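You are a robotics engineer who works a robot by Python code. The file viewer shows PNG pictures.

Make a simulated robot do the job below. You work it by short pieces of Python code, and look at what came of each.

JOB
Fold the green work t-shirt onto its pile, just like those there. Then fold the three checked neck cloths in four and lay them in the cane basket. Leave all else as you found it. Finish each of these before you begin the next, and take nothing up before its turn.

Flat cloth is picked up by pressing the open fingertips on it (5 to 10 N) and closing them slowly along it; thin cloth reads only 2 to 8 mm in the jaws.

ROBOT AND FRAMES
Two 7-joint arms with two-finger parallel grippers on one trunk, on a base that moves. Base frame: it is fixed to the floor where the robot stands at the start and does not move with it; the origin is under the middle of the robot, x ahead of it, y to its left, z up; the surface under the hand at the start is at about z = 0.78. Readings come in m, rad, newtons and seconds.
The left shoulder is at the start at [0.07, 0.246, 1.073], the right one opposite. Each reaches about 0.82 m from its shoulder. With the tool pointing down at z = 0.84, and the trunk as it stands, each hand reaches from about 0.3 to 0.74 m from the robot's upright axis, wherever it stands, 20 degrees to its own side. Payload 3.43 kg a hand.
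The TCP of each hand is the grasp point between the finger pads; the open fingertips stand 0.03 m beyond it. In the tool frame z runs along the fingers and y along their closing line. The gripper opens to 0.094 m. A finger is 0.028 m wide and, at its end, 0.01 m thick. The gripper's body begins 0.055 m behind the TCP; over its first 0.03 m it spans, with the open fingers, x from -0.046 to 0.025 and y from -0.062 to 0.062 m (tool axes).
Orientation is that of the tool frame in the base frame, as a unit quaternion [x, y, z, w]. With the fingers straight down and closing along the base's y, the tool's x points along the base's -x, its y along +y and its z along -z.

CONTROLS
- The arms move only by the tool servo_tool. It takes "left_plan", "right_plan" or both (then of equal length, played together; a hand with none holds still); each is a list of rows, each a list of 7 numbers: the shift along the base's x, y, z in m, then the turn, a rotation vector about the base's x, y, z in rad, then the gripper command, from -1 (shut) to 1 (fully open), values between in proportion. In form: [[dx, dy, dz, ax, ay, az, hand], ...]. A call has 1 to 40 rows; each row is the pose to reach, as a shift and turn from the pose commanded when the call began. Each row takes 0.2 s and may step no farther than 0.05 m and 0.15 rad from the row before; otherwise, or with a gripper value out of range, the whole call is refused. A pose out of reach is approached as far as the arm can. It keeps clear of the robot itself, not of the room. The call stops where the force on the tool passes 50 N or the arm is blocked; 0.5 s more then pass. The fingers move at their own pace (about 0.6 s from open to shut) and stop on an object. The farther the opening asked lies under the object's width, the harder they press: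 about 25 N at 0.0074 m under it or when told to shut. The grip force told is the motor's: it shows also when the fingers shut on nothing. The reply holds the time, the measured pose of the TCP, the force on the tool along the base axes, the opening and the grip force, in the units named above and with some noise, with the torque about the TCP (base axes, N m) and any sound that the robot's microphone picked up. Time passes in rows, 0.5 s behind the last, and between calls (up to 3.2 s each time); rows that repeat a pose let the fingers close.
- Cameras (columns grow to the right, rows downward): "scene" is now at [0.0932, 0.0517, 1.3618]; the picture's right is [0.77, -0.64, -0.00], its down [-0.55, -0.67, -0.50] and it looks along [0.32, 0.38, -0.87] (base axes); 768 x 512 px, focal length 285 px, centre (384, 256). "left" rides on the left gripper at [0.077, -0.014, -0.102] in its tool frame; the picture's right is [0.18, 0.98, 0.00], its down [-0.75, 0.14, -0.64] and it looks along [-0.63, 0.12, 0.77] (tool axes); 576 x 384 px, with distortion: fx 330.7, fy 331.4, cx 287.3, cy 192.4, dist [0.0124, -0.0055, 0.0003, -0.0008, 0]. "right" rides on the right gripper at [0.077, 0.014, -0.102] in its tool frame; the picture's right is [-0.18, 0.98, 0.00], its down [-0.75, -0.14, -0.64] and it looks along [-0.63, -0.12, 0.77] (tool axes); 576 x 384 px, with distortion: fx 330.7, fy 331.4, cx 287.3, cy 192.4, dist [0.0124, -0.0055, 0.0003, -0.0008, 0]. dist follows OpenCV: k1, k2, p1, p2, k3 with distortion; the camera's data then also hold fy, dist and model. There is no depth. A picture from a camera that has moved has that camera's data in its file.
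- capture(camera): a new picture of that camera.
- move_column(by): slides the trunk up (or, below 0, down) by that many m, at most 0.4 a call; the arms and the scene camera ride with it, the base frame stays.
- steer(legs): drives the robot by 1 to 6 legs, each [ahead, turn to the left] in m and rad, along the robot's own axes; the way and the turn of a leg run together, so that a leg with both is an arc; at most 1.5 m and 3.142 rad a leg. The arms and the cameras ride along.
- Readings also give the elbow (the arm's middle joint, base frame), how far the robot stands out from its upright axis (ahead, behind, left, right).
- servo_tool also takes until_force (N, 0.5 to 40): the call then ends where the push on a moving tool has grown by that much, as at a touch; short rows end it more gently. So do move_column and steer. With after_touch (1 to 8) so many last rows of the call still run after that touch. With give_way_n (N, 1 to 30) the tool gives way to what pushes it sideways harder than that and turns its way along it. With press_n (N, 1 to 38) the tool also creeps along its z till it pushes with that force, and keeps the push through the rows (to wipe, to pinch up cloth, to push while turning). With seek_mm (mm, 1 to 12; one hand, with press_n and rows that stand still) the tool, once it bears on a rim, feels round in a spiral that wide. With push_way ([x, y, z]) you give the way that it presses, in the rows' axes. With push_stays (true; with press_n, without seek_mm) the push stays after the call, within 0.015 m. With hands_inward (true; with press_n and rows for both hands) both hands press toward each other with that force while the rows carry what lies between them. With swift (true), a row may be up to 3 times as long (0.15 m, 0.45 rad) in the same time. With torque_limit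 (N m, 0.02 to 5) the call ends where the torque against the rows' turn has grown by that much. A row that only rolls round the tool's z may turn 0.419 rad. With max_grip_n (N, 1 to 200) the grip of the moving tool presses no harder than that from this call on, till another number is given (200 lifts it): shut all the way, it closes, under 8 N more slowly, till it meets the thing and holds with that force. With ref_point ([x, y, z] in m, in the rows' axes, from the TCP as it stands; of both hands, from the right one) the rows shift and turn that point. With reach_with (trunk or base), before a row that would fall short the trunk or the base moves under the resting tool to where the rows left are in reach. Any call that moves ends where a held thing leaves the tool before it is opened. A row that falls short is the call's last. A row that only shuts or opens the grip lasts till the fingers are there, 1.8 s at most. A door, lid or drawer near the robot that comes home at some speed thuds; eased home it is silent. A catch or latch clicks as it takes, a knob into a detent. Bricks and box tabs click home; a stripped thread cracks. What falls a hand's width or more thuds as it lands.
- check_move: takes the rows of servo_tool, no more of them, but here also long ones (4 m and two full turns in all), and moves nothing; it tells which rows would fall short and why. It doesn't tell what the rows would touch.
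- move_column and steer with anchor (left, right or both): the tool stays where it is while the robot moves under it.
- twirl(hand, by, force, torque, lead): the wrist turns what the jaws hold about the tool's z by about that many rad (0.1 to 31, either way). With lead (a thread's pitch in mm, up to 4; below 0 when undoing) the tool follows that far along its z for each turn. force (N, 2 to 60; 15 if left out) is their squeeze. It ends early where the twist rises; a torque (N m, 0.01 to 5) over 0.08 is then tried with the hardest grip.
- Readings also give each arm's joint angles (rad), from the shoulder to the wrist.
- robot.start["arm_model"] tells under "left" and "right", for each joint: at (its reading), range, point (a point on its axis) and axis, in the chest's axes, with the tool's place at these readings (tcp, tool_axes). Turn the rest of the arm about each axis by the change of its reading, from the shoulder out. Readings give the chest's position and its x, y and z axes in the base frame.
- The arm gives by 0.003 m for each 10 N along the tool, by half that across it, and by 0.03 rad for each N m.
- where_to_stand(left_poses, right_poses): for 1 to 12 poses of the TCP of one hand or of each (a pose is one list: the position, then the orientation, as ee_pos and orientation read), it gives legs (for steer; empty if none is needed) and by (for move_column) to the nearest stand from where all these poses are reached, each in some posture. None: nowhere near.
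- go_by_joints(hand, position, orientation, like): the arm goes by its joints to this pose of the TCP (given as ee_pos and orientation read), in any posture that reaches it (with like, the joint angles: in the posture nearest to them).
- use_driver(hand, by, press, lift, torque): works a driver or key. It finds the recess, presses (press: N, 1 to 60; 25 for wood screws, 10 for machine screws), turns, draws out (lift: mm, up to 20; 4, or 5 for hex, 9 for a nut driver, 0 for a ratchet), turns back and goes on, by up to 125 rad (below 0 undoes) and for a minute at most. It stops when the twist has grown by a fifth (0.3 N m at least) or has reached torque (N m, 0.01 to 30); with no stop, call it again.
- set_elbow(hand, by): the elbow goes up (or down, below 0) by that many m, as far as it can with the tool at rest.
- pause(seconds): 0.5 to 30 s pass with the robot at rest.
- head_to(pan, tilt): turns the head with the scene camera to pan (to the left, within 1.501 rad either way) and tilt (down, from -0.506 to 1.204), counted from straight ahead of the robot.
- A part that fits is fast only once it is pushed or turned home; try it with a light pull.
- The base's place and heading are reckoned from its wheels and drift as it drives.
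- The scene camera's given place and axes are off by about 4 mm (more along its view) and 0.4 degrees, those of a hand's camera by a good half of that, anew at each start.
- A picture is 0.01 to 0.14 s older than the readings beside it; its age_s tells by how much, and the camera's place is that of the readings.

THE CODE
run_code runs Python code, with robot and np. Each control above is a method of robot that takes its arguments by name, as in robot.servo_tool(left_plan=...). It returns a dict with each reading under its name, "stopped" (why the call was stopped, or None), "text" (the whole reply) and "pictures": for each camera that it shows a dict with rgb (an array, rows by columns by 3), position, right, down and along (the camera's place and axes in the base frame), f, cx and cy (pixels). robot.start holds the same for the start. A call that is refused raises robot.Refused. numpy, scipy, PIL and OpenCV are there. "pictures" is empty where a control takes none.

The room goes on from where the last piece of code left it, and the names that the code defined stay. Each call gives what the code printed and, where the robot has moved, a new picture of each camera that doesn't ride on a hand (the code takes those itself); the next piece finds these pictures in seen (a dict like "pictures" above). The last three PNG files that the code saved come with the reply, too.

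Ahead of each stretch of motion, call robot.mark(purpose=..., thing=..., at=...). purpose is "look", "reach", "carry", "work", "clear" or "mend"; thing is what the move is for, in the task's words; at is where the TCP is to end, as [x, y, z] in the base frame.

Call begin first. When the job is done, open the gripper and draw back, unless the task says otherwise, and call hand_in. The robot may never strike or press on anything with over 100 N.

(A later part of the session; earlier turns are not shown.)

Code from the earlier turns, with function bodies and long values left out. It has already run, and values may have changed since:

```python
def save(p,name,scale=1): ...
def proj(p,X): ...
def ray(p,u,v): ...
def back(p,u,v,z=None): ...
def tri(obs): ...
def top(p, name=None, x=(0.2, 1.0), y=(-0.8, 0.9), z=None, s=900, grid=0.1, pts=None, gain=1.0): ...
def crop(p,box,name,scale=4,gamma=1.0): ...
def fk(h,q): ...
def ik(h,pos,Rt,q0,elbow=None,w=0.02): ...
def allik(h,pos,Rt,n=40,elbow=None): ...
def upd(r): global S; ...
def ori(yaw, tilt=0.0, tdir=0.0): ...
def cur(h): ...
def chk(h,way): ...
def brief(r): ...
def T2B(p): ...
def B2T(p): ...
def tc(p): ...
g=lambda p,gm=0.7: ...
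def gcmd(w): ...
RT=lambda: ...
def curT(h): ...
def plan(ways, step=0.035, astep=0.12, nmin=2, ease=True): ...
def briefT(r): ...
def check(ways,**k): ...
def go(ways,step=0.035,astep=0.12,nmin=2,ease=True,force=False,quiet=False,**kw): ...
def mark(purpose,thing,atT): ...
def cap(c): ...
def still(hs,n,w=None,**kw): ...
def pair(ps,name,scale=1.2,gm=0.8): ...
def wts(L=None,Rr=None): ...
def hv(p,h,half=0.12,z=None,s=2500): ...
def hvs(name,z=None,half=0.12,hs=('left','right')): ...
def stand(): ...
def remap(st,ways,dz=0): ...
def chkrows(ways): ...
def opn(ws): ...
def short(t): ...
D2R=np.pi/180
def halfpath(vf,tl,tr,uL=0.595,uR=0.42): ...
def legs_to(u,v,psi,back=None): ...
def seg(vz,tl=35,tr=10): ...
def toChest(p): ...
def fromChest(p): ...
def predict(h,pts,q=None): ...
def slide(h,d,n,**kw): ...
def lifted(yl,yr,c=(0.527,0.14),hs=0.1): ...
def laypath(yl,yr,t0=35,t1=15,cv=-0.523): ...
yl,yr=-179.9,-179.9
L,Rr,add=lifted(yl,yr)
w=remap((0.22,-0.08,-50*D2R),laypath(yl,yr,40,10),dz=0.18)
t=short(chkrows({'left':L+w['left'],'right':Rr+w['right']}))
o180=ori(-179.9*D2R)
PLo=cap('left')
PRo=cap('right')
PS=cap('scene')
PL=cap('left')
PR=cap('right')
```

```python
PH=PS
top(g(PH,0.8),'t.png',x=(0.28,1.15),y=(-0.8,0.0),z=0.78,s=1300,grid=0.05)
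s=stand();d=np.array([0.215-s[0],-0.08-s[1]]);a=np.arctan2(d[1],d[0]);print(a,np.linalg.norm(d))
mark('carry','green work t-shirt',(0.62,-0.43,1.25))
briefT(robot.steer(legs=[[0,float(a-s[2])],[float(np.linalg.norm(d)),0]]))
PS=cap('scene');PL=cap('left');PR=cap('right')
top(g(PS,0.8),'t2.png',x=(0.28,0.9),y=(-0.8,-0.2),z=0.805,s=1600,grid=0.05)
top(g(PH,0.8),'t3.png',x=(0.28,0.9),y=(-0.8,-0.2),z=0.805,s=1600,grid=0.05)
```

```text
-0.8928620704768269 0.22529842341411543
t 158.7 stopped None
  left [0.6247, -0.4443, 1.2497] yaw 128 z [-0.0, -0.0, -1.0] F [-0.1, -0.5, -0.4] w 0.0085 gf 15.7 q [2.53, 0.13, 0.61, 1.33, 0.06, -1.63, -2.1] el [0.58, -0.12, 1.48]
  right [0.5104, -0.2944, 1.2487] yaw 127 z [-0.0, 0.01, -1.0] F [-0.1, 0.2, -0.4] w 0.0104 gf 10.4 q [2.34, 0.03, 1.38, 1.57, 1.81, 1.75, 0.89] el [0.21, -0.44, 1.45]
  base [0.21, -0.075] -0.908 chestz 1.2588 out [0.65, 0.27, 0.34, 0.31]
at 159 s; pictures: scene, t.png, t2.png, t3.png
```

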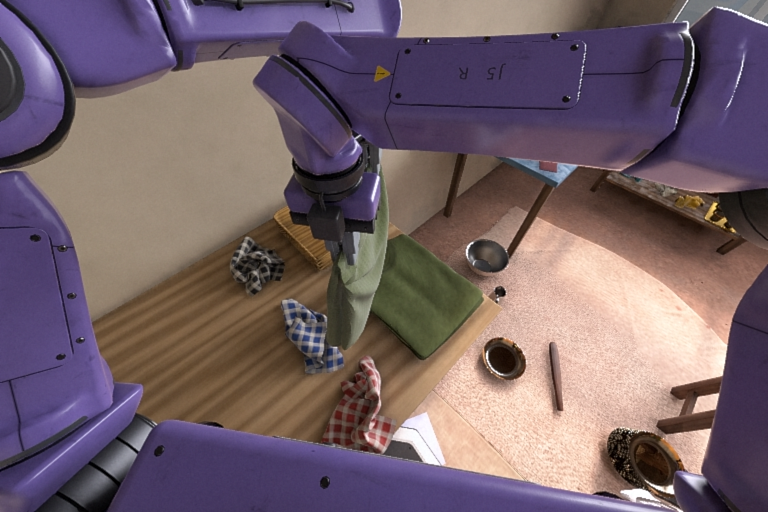

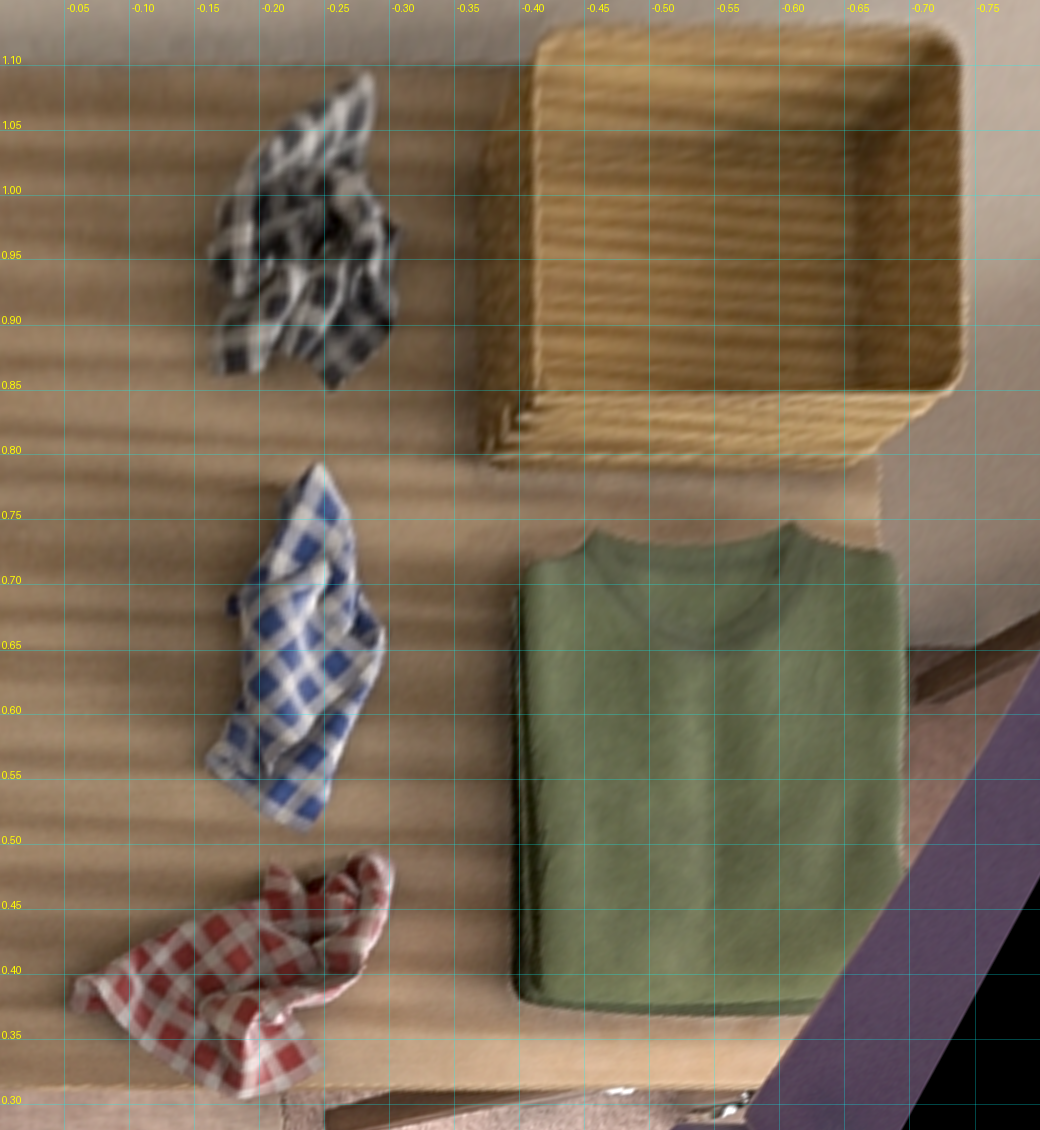

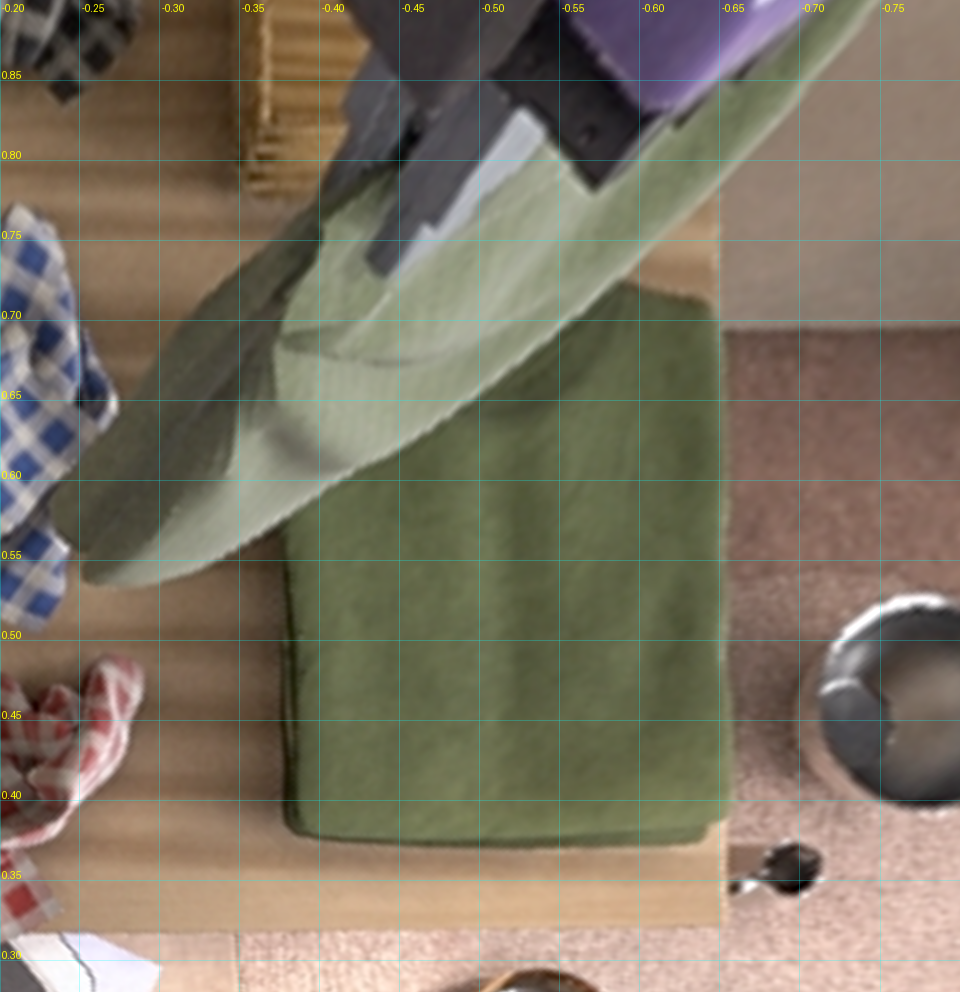

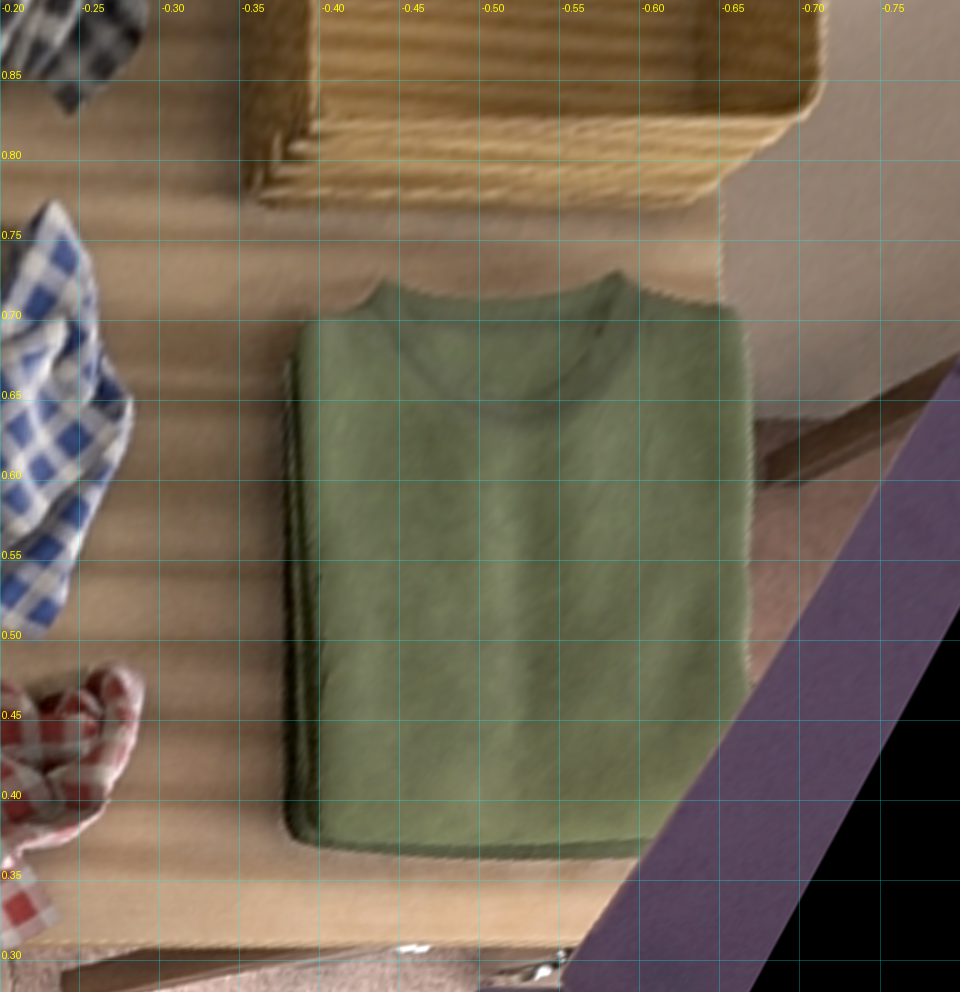

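```python
def both(items,hs=0.095):
    L=[];Rr=[]
    for cu,cv,z,a,tilt in items:
        d=np.array([np.cos(a*D2R),np.sin(a*D2R),0])*hs;C=np.array([cu,cv,z]);o=ori((a-180)*D2R,tilt*D2R,(a-90)*D2R)
        L.append((C+d,o));Rr.append((C-d,o))
    return {'left':L,'right':Rr}
CV=-0.518
m1=[(0.575,-0.39,1.25,-25,0),(0.585,-0.42,1.25,5,0),(0.60,-0.45,1.245,35,5),(0.63,-0.485,1.24,63,15),(0.67,-0.51,1.23,85,28),(0.70,CV,1.21,90,38)]
m2=[(0.70,CV,1.17,90,38),(0.64,CV,1.135,90,38),(0.53,CV,1.06,90,32),(0.43,CV,0.95,90,20),(0.378,CV,0.865,90,10)]
print(short(check(both(m1+m2))))
mark('carry','green work t-shirt',(0.70,CV+0.095,1.21))
go(both(m1),step=0.03,astep=0.1)
upd(robot.pause(seconds=0.8))
PS=cap('scene');PL=cap('left');PR=cap('right')
pair([PL,PR],'h.png');crop(PS,(230,100,560,400),'c.png',3.5,0.7)
```

```text
39 rows: every row is in reach
t 168.2 stopped None
  left [0.7007, -0.4243, 1.2092] yaw -90 z [0.62, -0.0, -0.79] F [0.5, -2.7, -1.1] w 0.0081 gf 14.9 q [2.56, 0.11, 0.59, 1.63, -0.76, -1.43, 0.72] el [0.57, -0.11, 1.48]
  right [0.7006, -0.6136, 1.2088] yaw -90 z [0.61, -0.0, -0.79] F [0.8, 0.7, -1.4] w 0.0096 gf 10.6 q [1.77, -0.13, 1.44, 0.39, 1.69, 1.28, -2.35] el [0.29, -0.46, 1.3]
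  base [0.21, -0.075] -0.908 chestz 1.2586 out [0.75, 0.27, 0.33, 0.31]
  > left joints allow a turn about the tool's z of: [4.363, -2.094]
  > right joints allow a turn about the tool's z of: [5.236, -0.524]
at 169 s; pictures: scene, h.png, c.png
```

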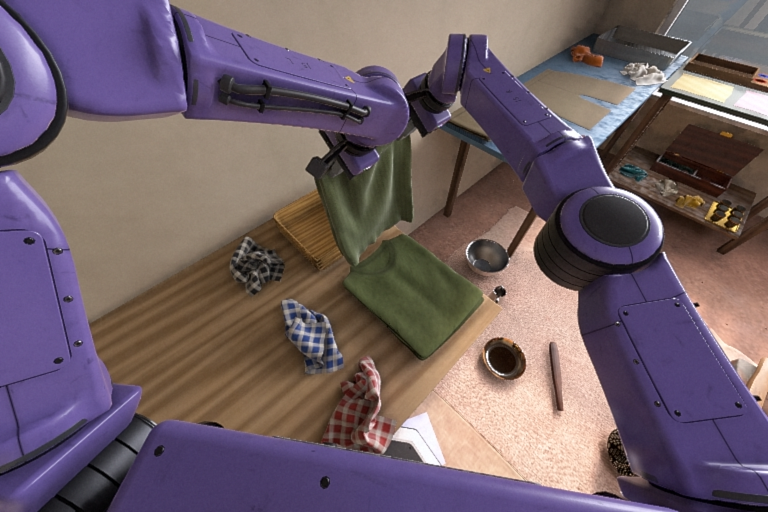

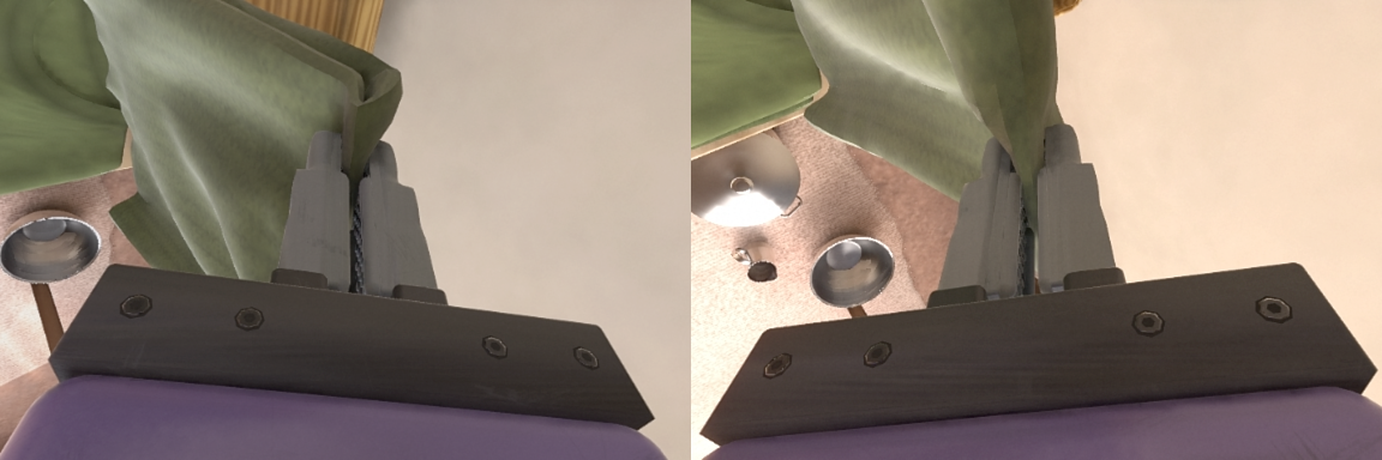

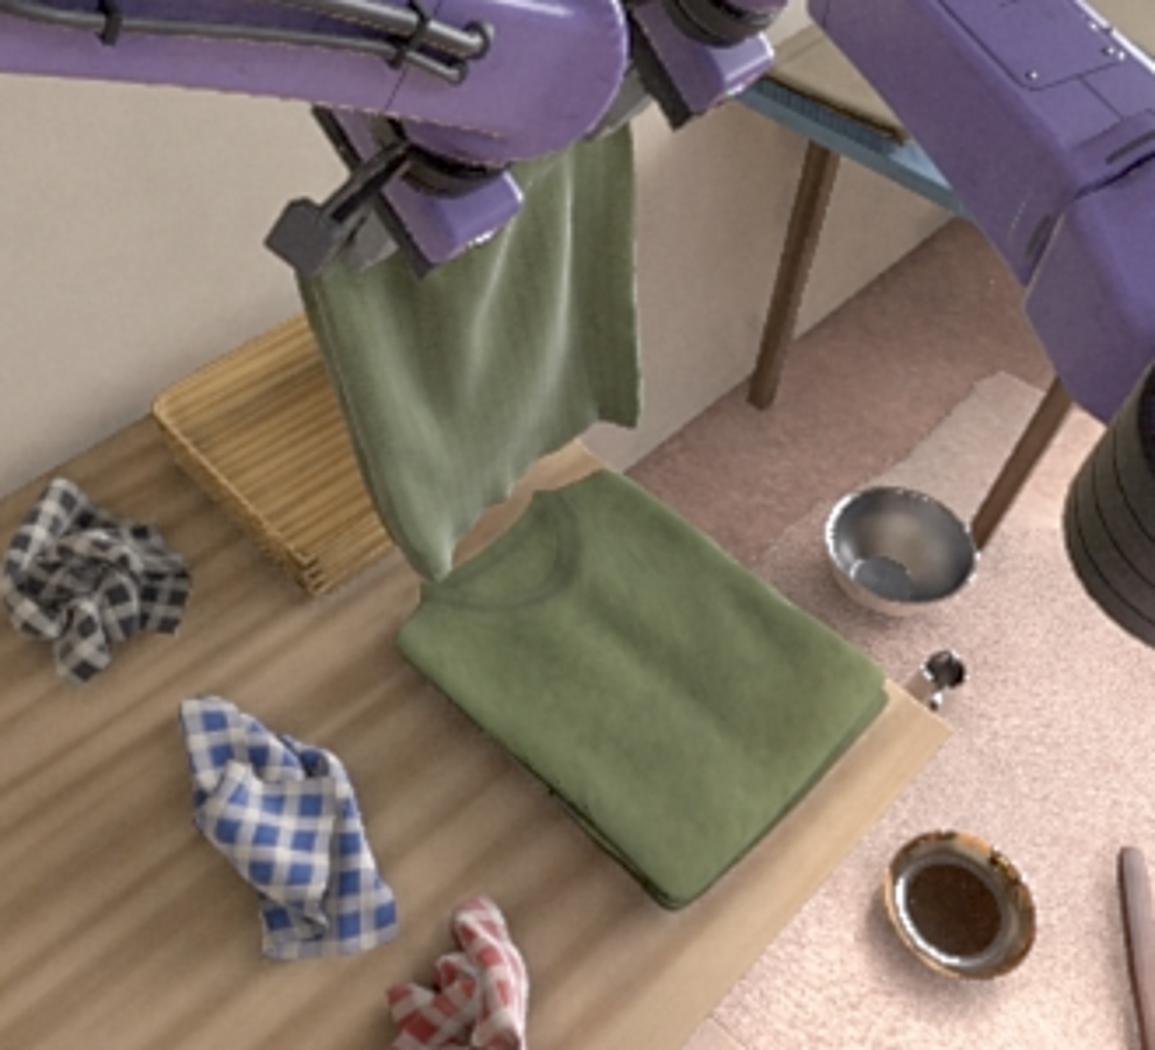

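```python
print(tri([(PS,412.3,221.4),(PL,91.7,173.3),(PR,95,102)]))
print(tri([(PS,412.3,221.4),(PL,91.7,173.3)]),tri([(PS,412.3,221.4),(PR,95,102)]))
# pile far-right corner
print(tri([(PS,230+612/3.5,100+470/3.5),(PL,126/1.2,124/1.2),(PR,(820-691.2)/1.2,78/1.2)]))
print(back(PS,230+440/3.5,100+582/3.5,0.86),back(PS,230+440/3.5,100+582/3.5,0.88))
top(g(PL,0.8),'a.png',x=(0.55,0.85),y=(-0.72,-0.35),z=0.815,s=2000,grid=0.05)
top(g(PS,0.8),'b.png',x=(0.3,0.85),y=(-0.72,-0.3),z=0.815,s=1800,grid=0.05)
```

```text
(array([ 0.67817811, -0.64903642,  0.88576381]), [0.002291150966873321, 0.00440467974552923, 0.005389077717298472])
(array([ 0.68150936, -0.64966009,  0.88300924]), [0.002143675163735136, 0.0021436751637348883]) (array([ 0.67483421, -0.64725962,  0.893392  ]), [0.002859798721906274, 0.0028597987219060577])
(array([ 0.72490264, -0.64298382,  0.76842201]), [0.024737856657041705, 0.03000999388643128, 0.007517134878704336])
[ 0.68705229 -0.42169051  0.86      ] [ 0.67574408 -0.4143406   0.88      ]
at 169 s; pictures: a.png, b.png
```

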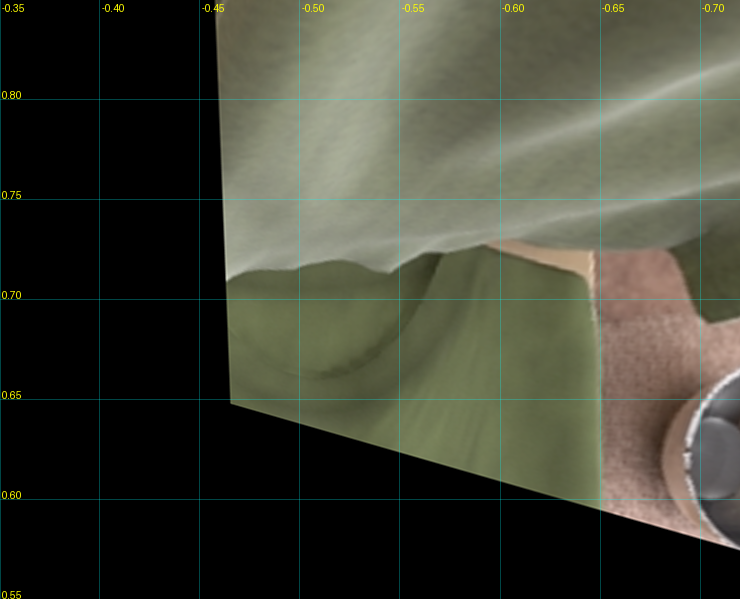

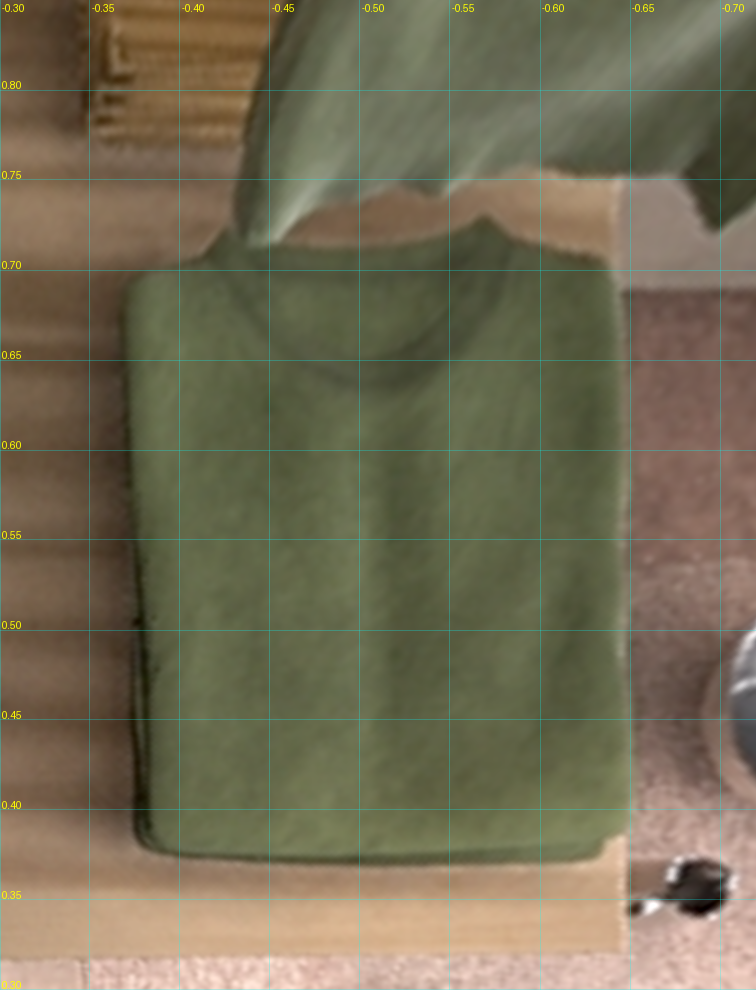

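```python
CV=-0.515
def tipw(items):
    out=[]
    for u,z,tl in items:
        out.append((u-0.03*np.sin(tl*D2R),CV,z+0.03*np.cos(tl*D2R),90,tl))
    return both(out,hs=0.096)
a1=[(0.745,1.16,48),(0.742,1.125,50),(0.685,1.093,48),(0.62,1.063,45)]
a2=[(0.555,1.02,40),(0.49,0.965,32),(0.44,0.90,24),(0.408,0.86,18),(0.397,0.845,15)]
print(short(check(tipw(a1+a2))))
mark('carry','green work t-shirt',(0.39,CV+0.095,0.87))
go(tipw(a1),step=0.018)
PS=cap('scene');PL=cap('left');PR=cap('right')
pair([PL,PR],'h.png');crop(PS,(270,120,560,380),'c.png',4,0.7)
```

```text
17 rows: every row is in reach
t 173.0 stopped None
  left [0.599, -0.4186, 1.0844] yaw -90 z [0.71, 0.0, -0.71] F [0.8, -2.6, -2.2] w 0.0081 gf 13.8 q [2.44, -0.22, 0.62, 1.78, -0.87, -1.33, 1.18] el [0.51, -0.19, 1.45]
  right [0.5988, -0.6116, 1.0842] yaw -90 z [0.71, 0.0, -0.7] F [1.0, 1.6, -1.0] w 0.0096 gf 10.5 q [1.65, 0.51, 1.34, 1.39, 1.56, 0.7, -1.84] el [0.13, -0.57, 1.27]
  base [0.21, -0.075] -0.908 chestz 1.2589 out [0.69, 0.27, 0.31, 0.44]
  > left joints allow a turn about the tool's z of: [4.887, -0.175]
  > right joints allow a turn about the tool's z of: [4.887, -1.047]
at 173 s; pictures: scene, h.png, c.png
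```

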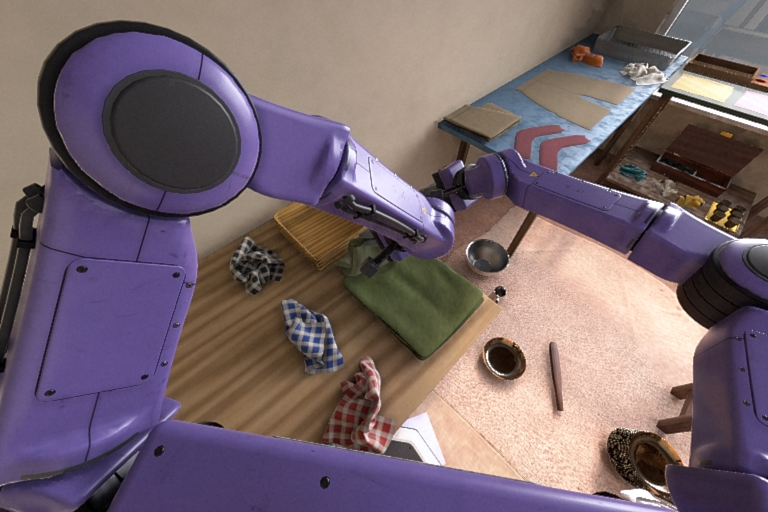

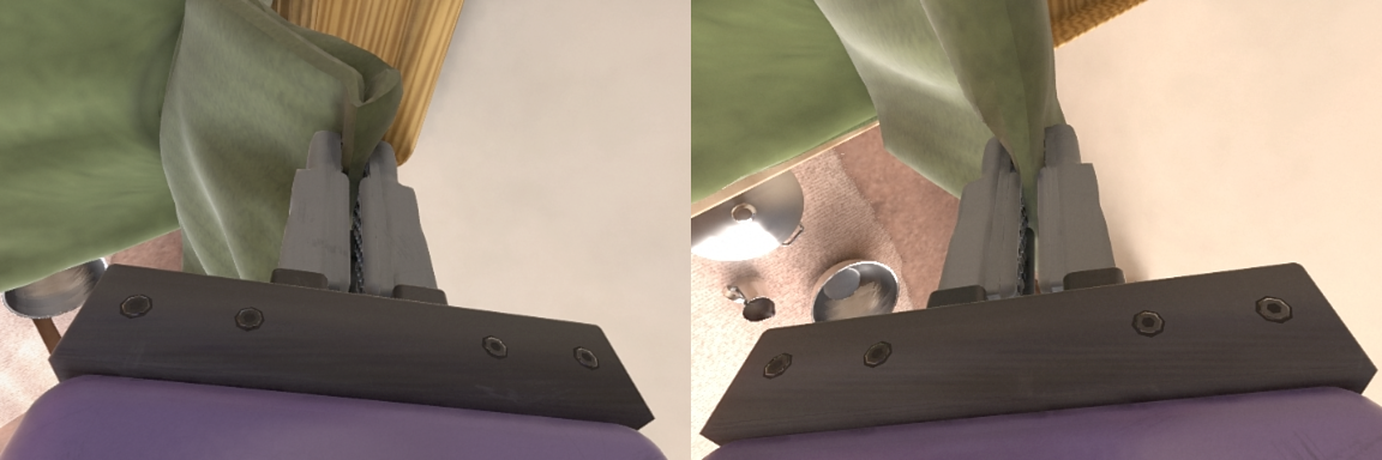

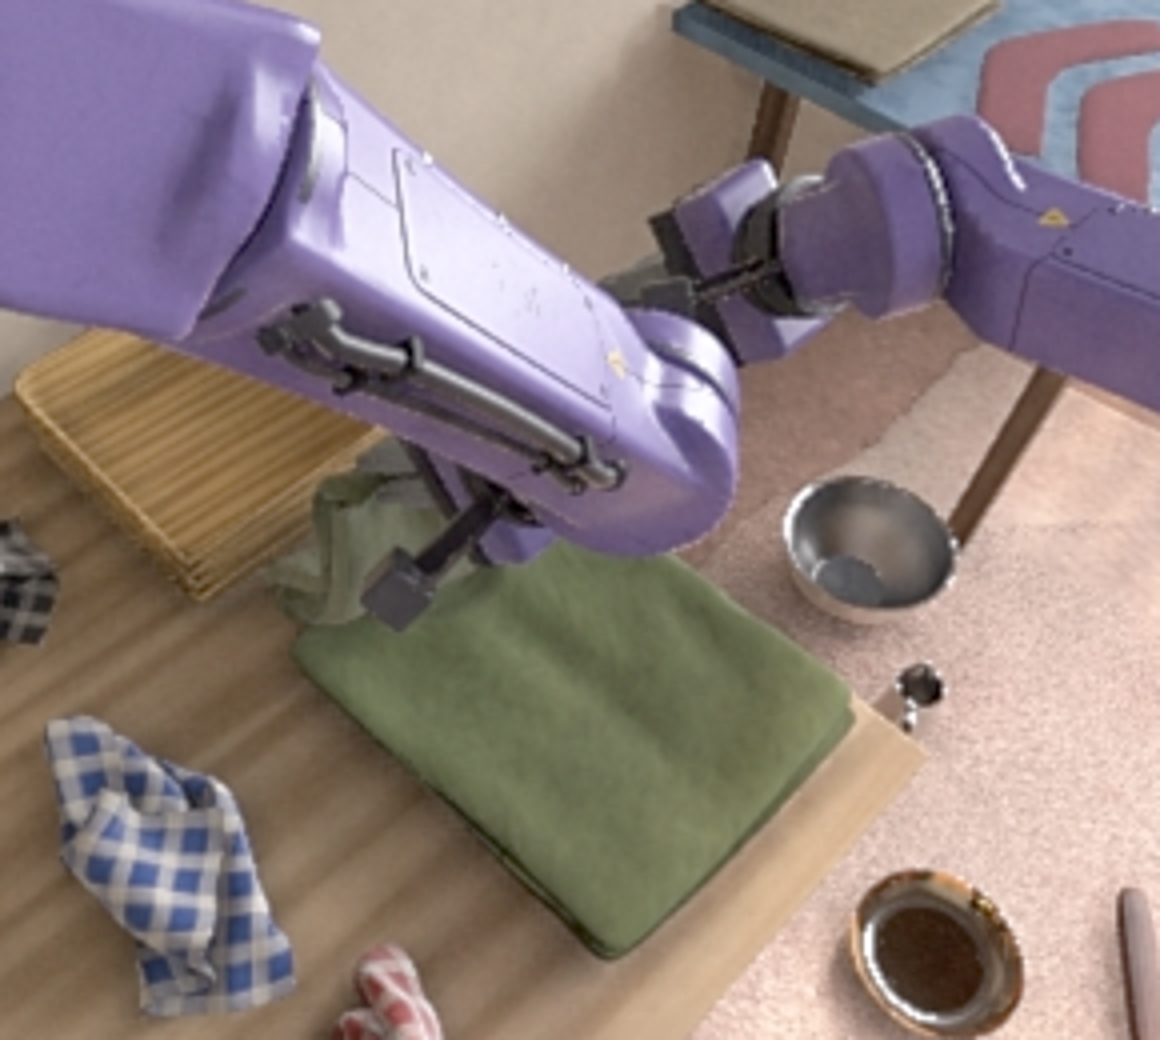

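```python
for te in(45,38,30,22,15):
    a2=[(0.555,1.02,45),(0.49,0.965,(45*2+te)/3),(0.44,0.90,(45+2*te)/3),(0.412,0.865,te),(0.402,0.848,te)]
    t=short(check(tipw(a2)));print(te,t)
    if 'every' in t:break
go(tipw(a2),step=0.02)
PS=cap('scene');PL=cap('left');PR=cap('right')
pair([PL,PR],'h.png');top(g(PS,0.8),'b.png',x=(0.28,0.85),y=(-0.72,-0.3),z=0.825,s=1800,grid=0.05);hvs('v.png',0.82,0.13)
```

```text
45 11 rows: every row is in reach
t 177.2 stopped None
  left [0.3807, -0.4185, 0.8697] yaw -90 z [0.7, -0.0, -0.71] F [0.6, -2.9, -2.0] w 0.0081 gf 14.5 q [1.23, -0.38, 1.05, 1.23, -1.3, -2.28, 1.95] el [0.49, -0.25, 1.15]
  right [0.3805, -0.6113, 0.8701] yaw -90 z [0.71, -0.0, -0.71] F [1.3, 1.9, -0.4] w 0.0096 gf 10.9 q [1.32, 1.02, 1.13, 1.73, 1.53, 0.21, -1.96] el [-0.02, -0.56, 1.2]
  base [0.21, -0.075] -0.908 chestz 1.2593 out [0.55, 0.27, 0.32, 0.56]
  > left joints allow a turn about the tool's z of: [5.061, 0.0]
  > right joints allow a turn about the tool's z of: [5.061, -1.047]
at 177 s; pictures: scene, h.png, b.png, v.png
```

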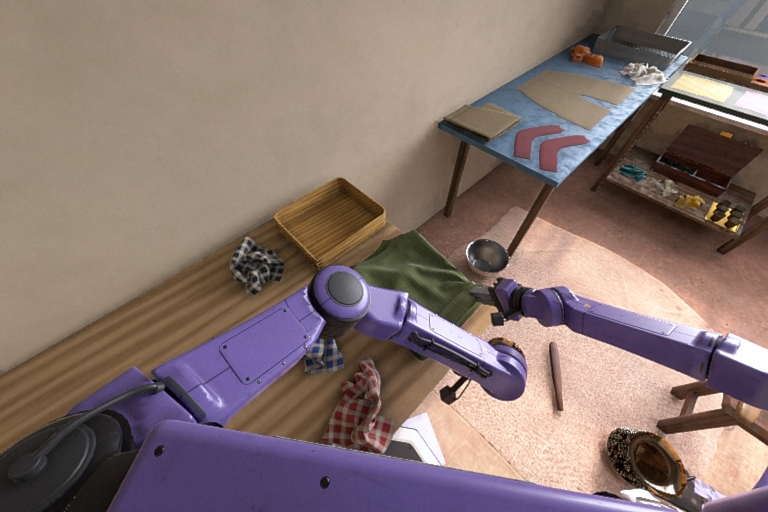

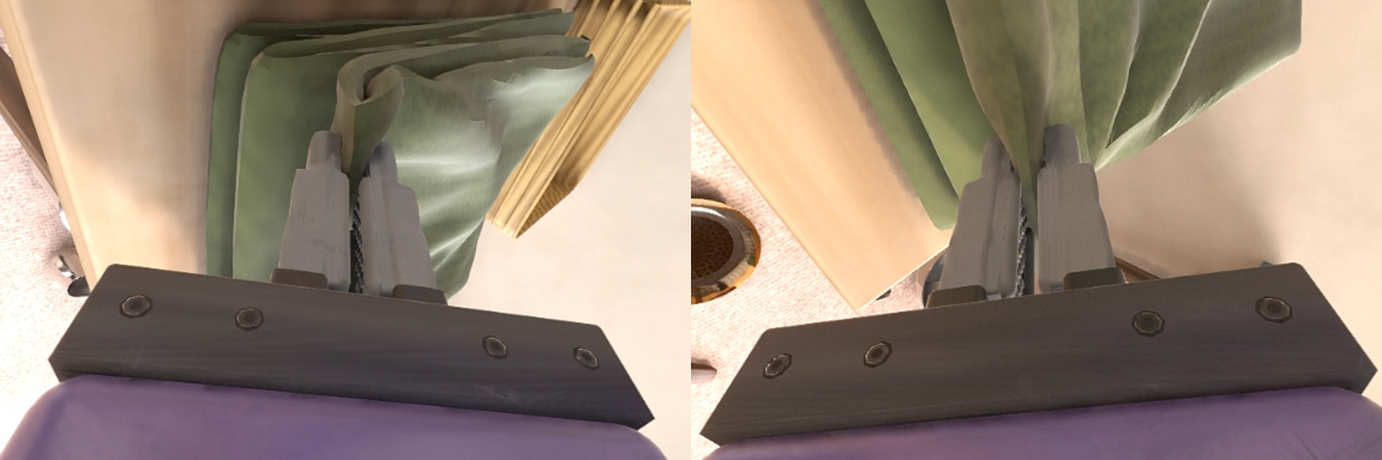

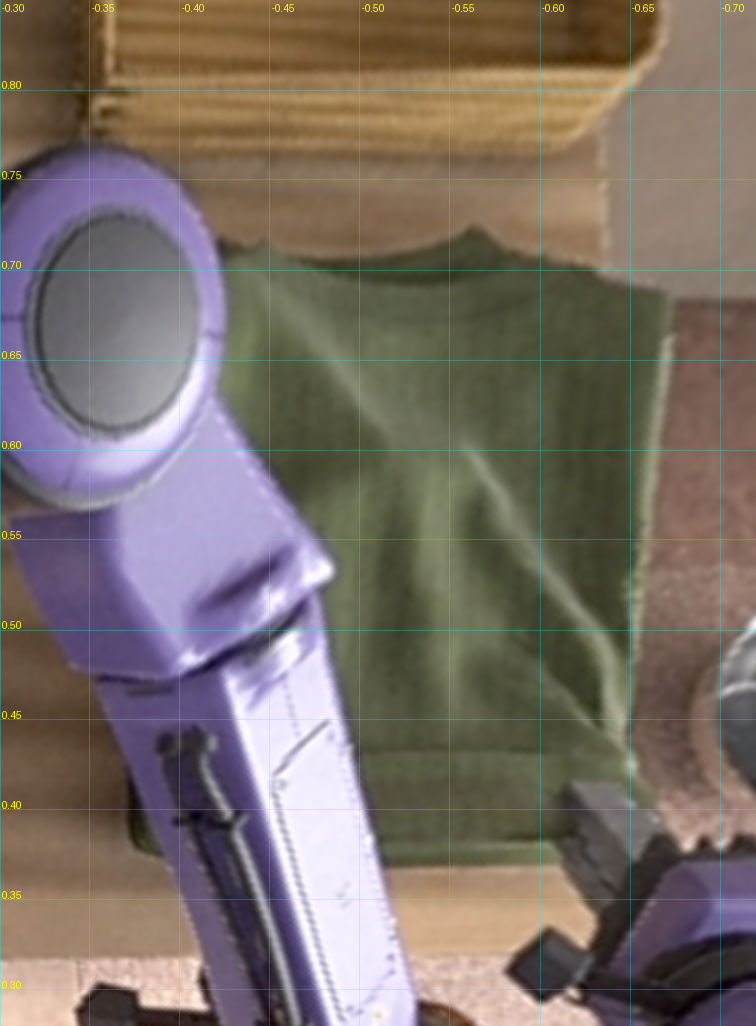

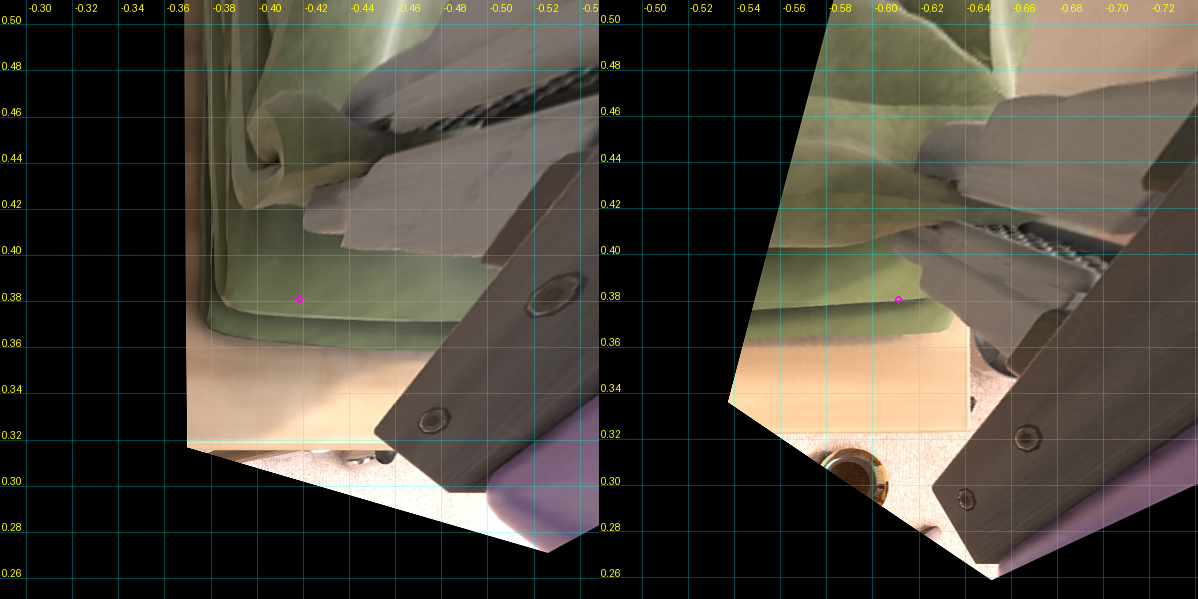

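```python
CV=-0.511
go(tipw([(0.40,0.841,45)]),ease=False,quiet=True)
mark('clear','green work t-shirt',(0.40,-0.33,0.95))
opn({'left':0.028,'right':0.028})
oo=ori(-90*D2R,45*D2R,0)
w={'left':[((0.358,-0.415,0.885),oo,0.03),((0.37,-0.38,0.93),ori(-90*D2R,30*D2R,-20*D2R),0.03),((0.50,-0.30,0.95),ori(-90*D2R,15*D2R,-40*D2R),0.03)],
   'right':[((0.358,-0.607,0.885),oo,0.03),((0.35,-0.6,0.92),ori(-90*D2R,35*D2R,0),0.03),((0.35,-0.59,0.93),ori(-90*D2R,25*D2R,0),0.03)]}
print(short(check(w)))
go(w,step=0.025)
PS=cap('scene');PL=cap('left');PR=cap('right')
pair([PL,PR],'h.png');top(g(PS,0.8),'b.png',x=(0.28,0.85),y=(-0.72,-0.3),z=0.825,s=1800,grid=0.05)
```

```text
11 rows: every row is in reach
Traceback (most recent call last):
  File "code56", line 10, in <module>
    go(w,step=0.025)
    ~~^^^^^^^^^^^^^^
  File "code11", line 65, in go
    if 'every row is in reach' not in t: raise RuntimeError(t)
                                         ^^^^^^^^^^^^^^^^^^^^^
RuntimeError: 13 rows: left hand would fall short: row 2 (row 2: the arm would meet the robot's body; short by 0.009 m and 0.0 rad; another posture of the arm reaches the last pose; with reach_with the robot looks for a place from which the rows are in reach)
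at 182 s; pictures: scene
```

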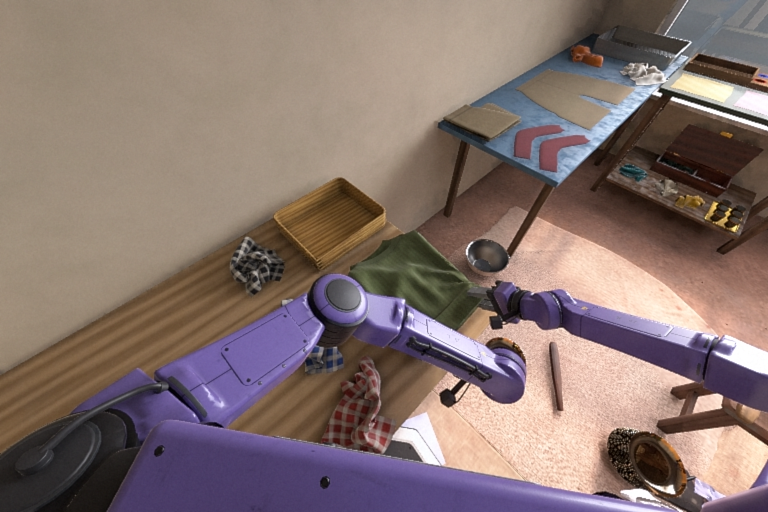

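```python
w['left'][0]=((0.365,-0.413,0.887),ori(-90*D2R,36*D2R,0),0.03)
w['left'][1]=((0.38,-0.38,0.93),ori(-90*D2R,22*D2R,-20*D2R),0.03)
go(w,step=0.025)
PS=cap('scene');PL=cap('left');PR=cap('right')
pair([PL,PR],'h.png');top(g(PS,0.8),'b.png',x=(0.28,0.85),y=(-0.72,-0.3),z=0.825,s=1800,grid=0.05)
```

```text
t 185.2 stopped None
  left [0.4996, -0.3002, 0.9507] yaw -91 z [0.2, -0.17, -0.96] F [-0.5, -1.7, -0.4] w 0.0281 gf 0.0 q [1.24, 0.71, 1.43, 2.3, -1.65, -1.88, 1.58] el [0.72, -0.06, 1.17]
  right [0.3499, -0.5905, 0.9299] yaw -90 z [0.42, -0.0, -0.91] F [0.9, 0.1, -1.2] w 0.0307 gf 0.0 q [1.63, 1.08, 1.04, 1.96, 1.2, 0.79, -1.77] el [-0.03, -0.56, 1.25]
  base [0.21, -0.075] -0.908 chestz 1.2581 out [0.52, 0.27, 0.48, 0.56]
  > left joints allow a turn about the tool's z of: [4.538, -1.396]
  > right joints allow a turn about the tool's z of: [4.887, -1.222]
at 185 s; pictures: scene, h.png, b.png
```

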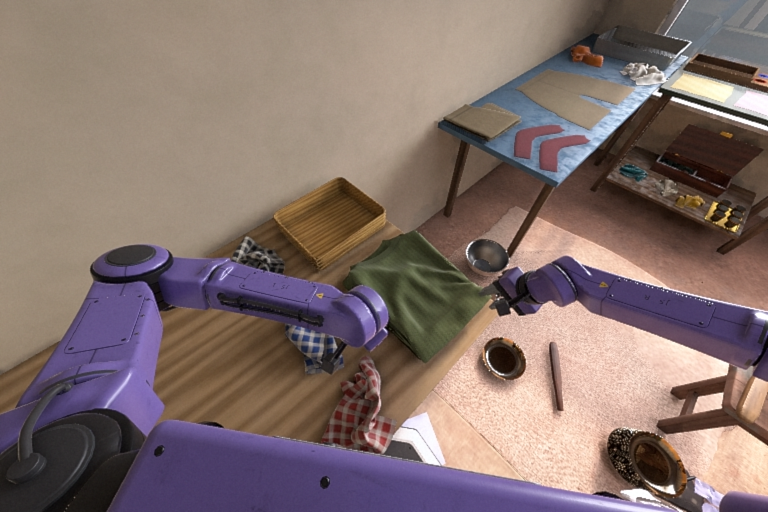

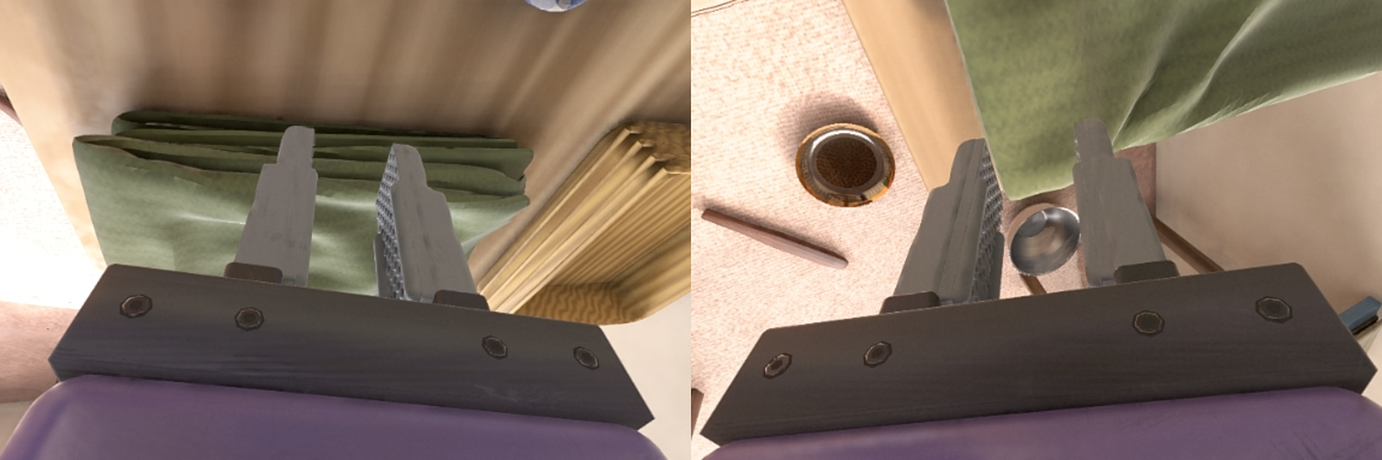

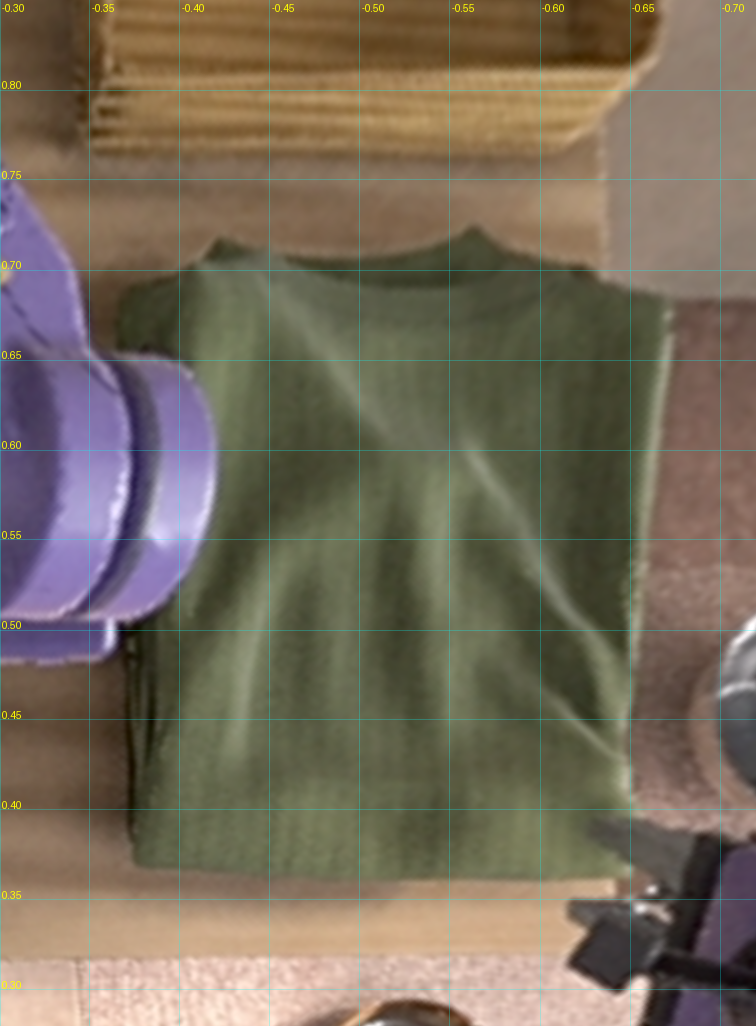

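```python
crop(PS,(340,215,500,365),'c.png',7,0.7)
PLa=PL;PSa=PS
mark('work','green work t-shirt',(0.66,-0.48,0.86))
w={'left':[((0.60,-0.40,0.94),ori(-90*D2R,10*D2R,-40*D2R),0.04),((0.655,-0.50,0.93),ori(-90*D2R),0.05)]}
go(w)
PS=cap('scene');PL=cap('left')
pair([PL],'h.png',2.2,0.7)
```

```text
t 187.8 stopped None
  left [0.6555, -0.4999, 0.9295] yaw -90 z [-0.0, 0.01, -1.0] F [0.2, 0.2, 0.6] w 0.05 gf 0.0 q [1.26, 0.26, 1.68, 1.0, -1.31, -1.73, 0.62] el [0.65, -0.17, 1.17]
  right [0.3499, -0.5906, 0.9298] yaw -90 z [0.42, 0.0, -0.91] F [1.3, 0.4, -1.0] w 0.0307 gf 0.0 q [1.63, 1.08, 1.04, 1.95, 1.2, 0.79, -1.77] el [-0.03, -0.56, 1.25]
  base [0.21, -0.075] -0.908 chestz 1.2589 out [0.66, 0.27, 0.36, 0.56]
  > left joints allow a turn about the tool's z of: [3.665, -2.443]
at 188 s; pictures: scene, c.png, h.png
```

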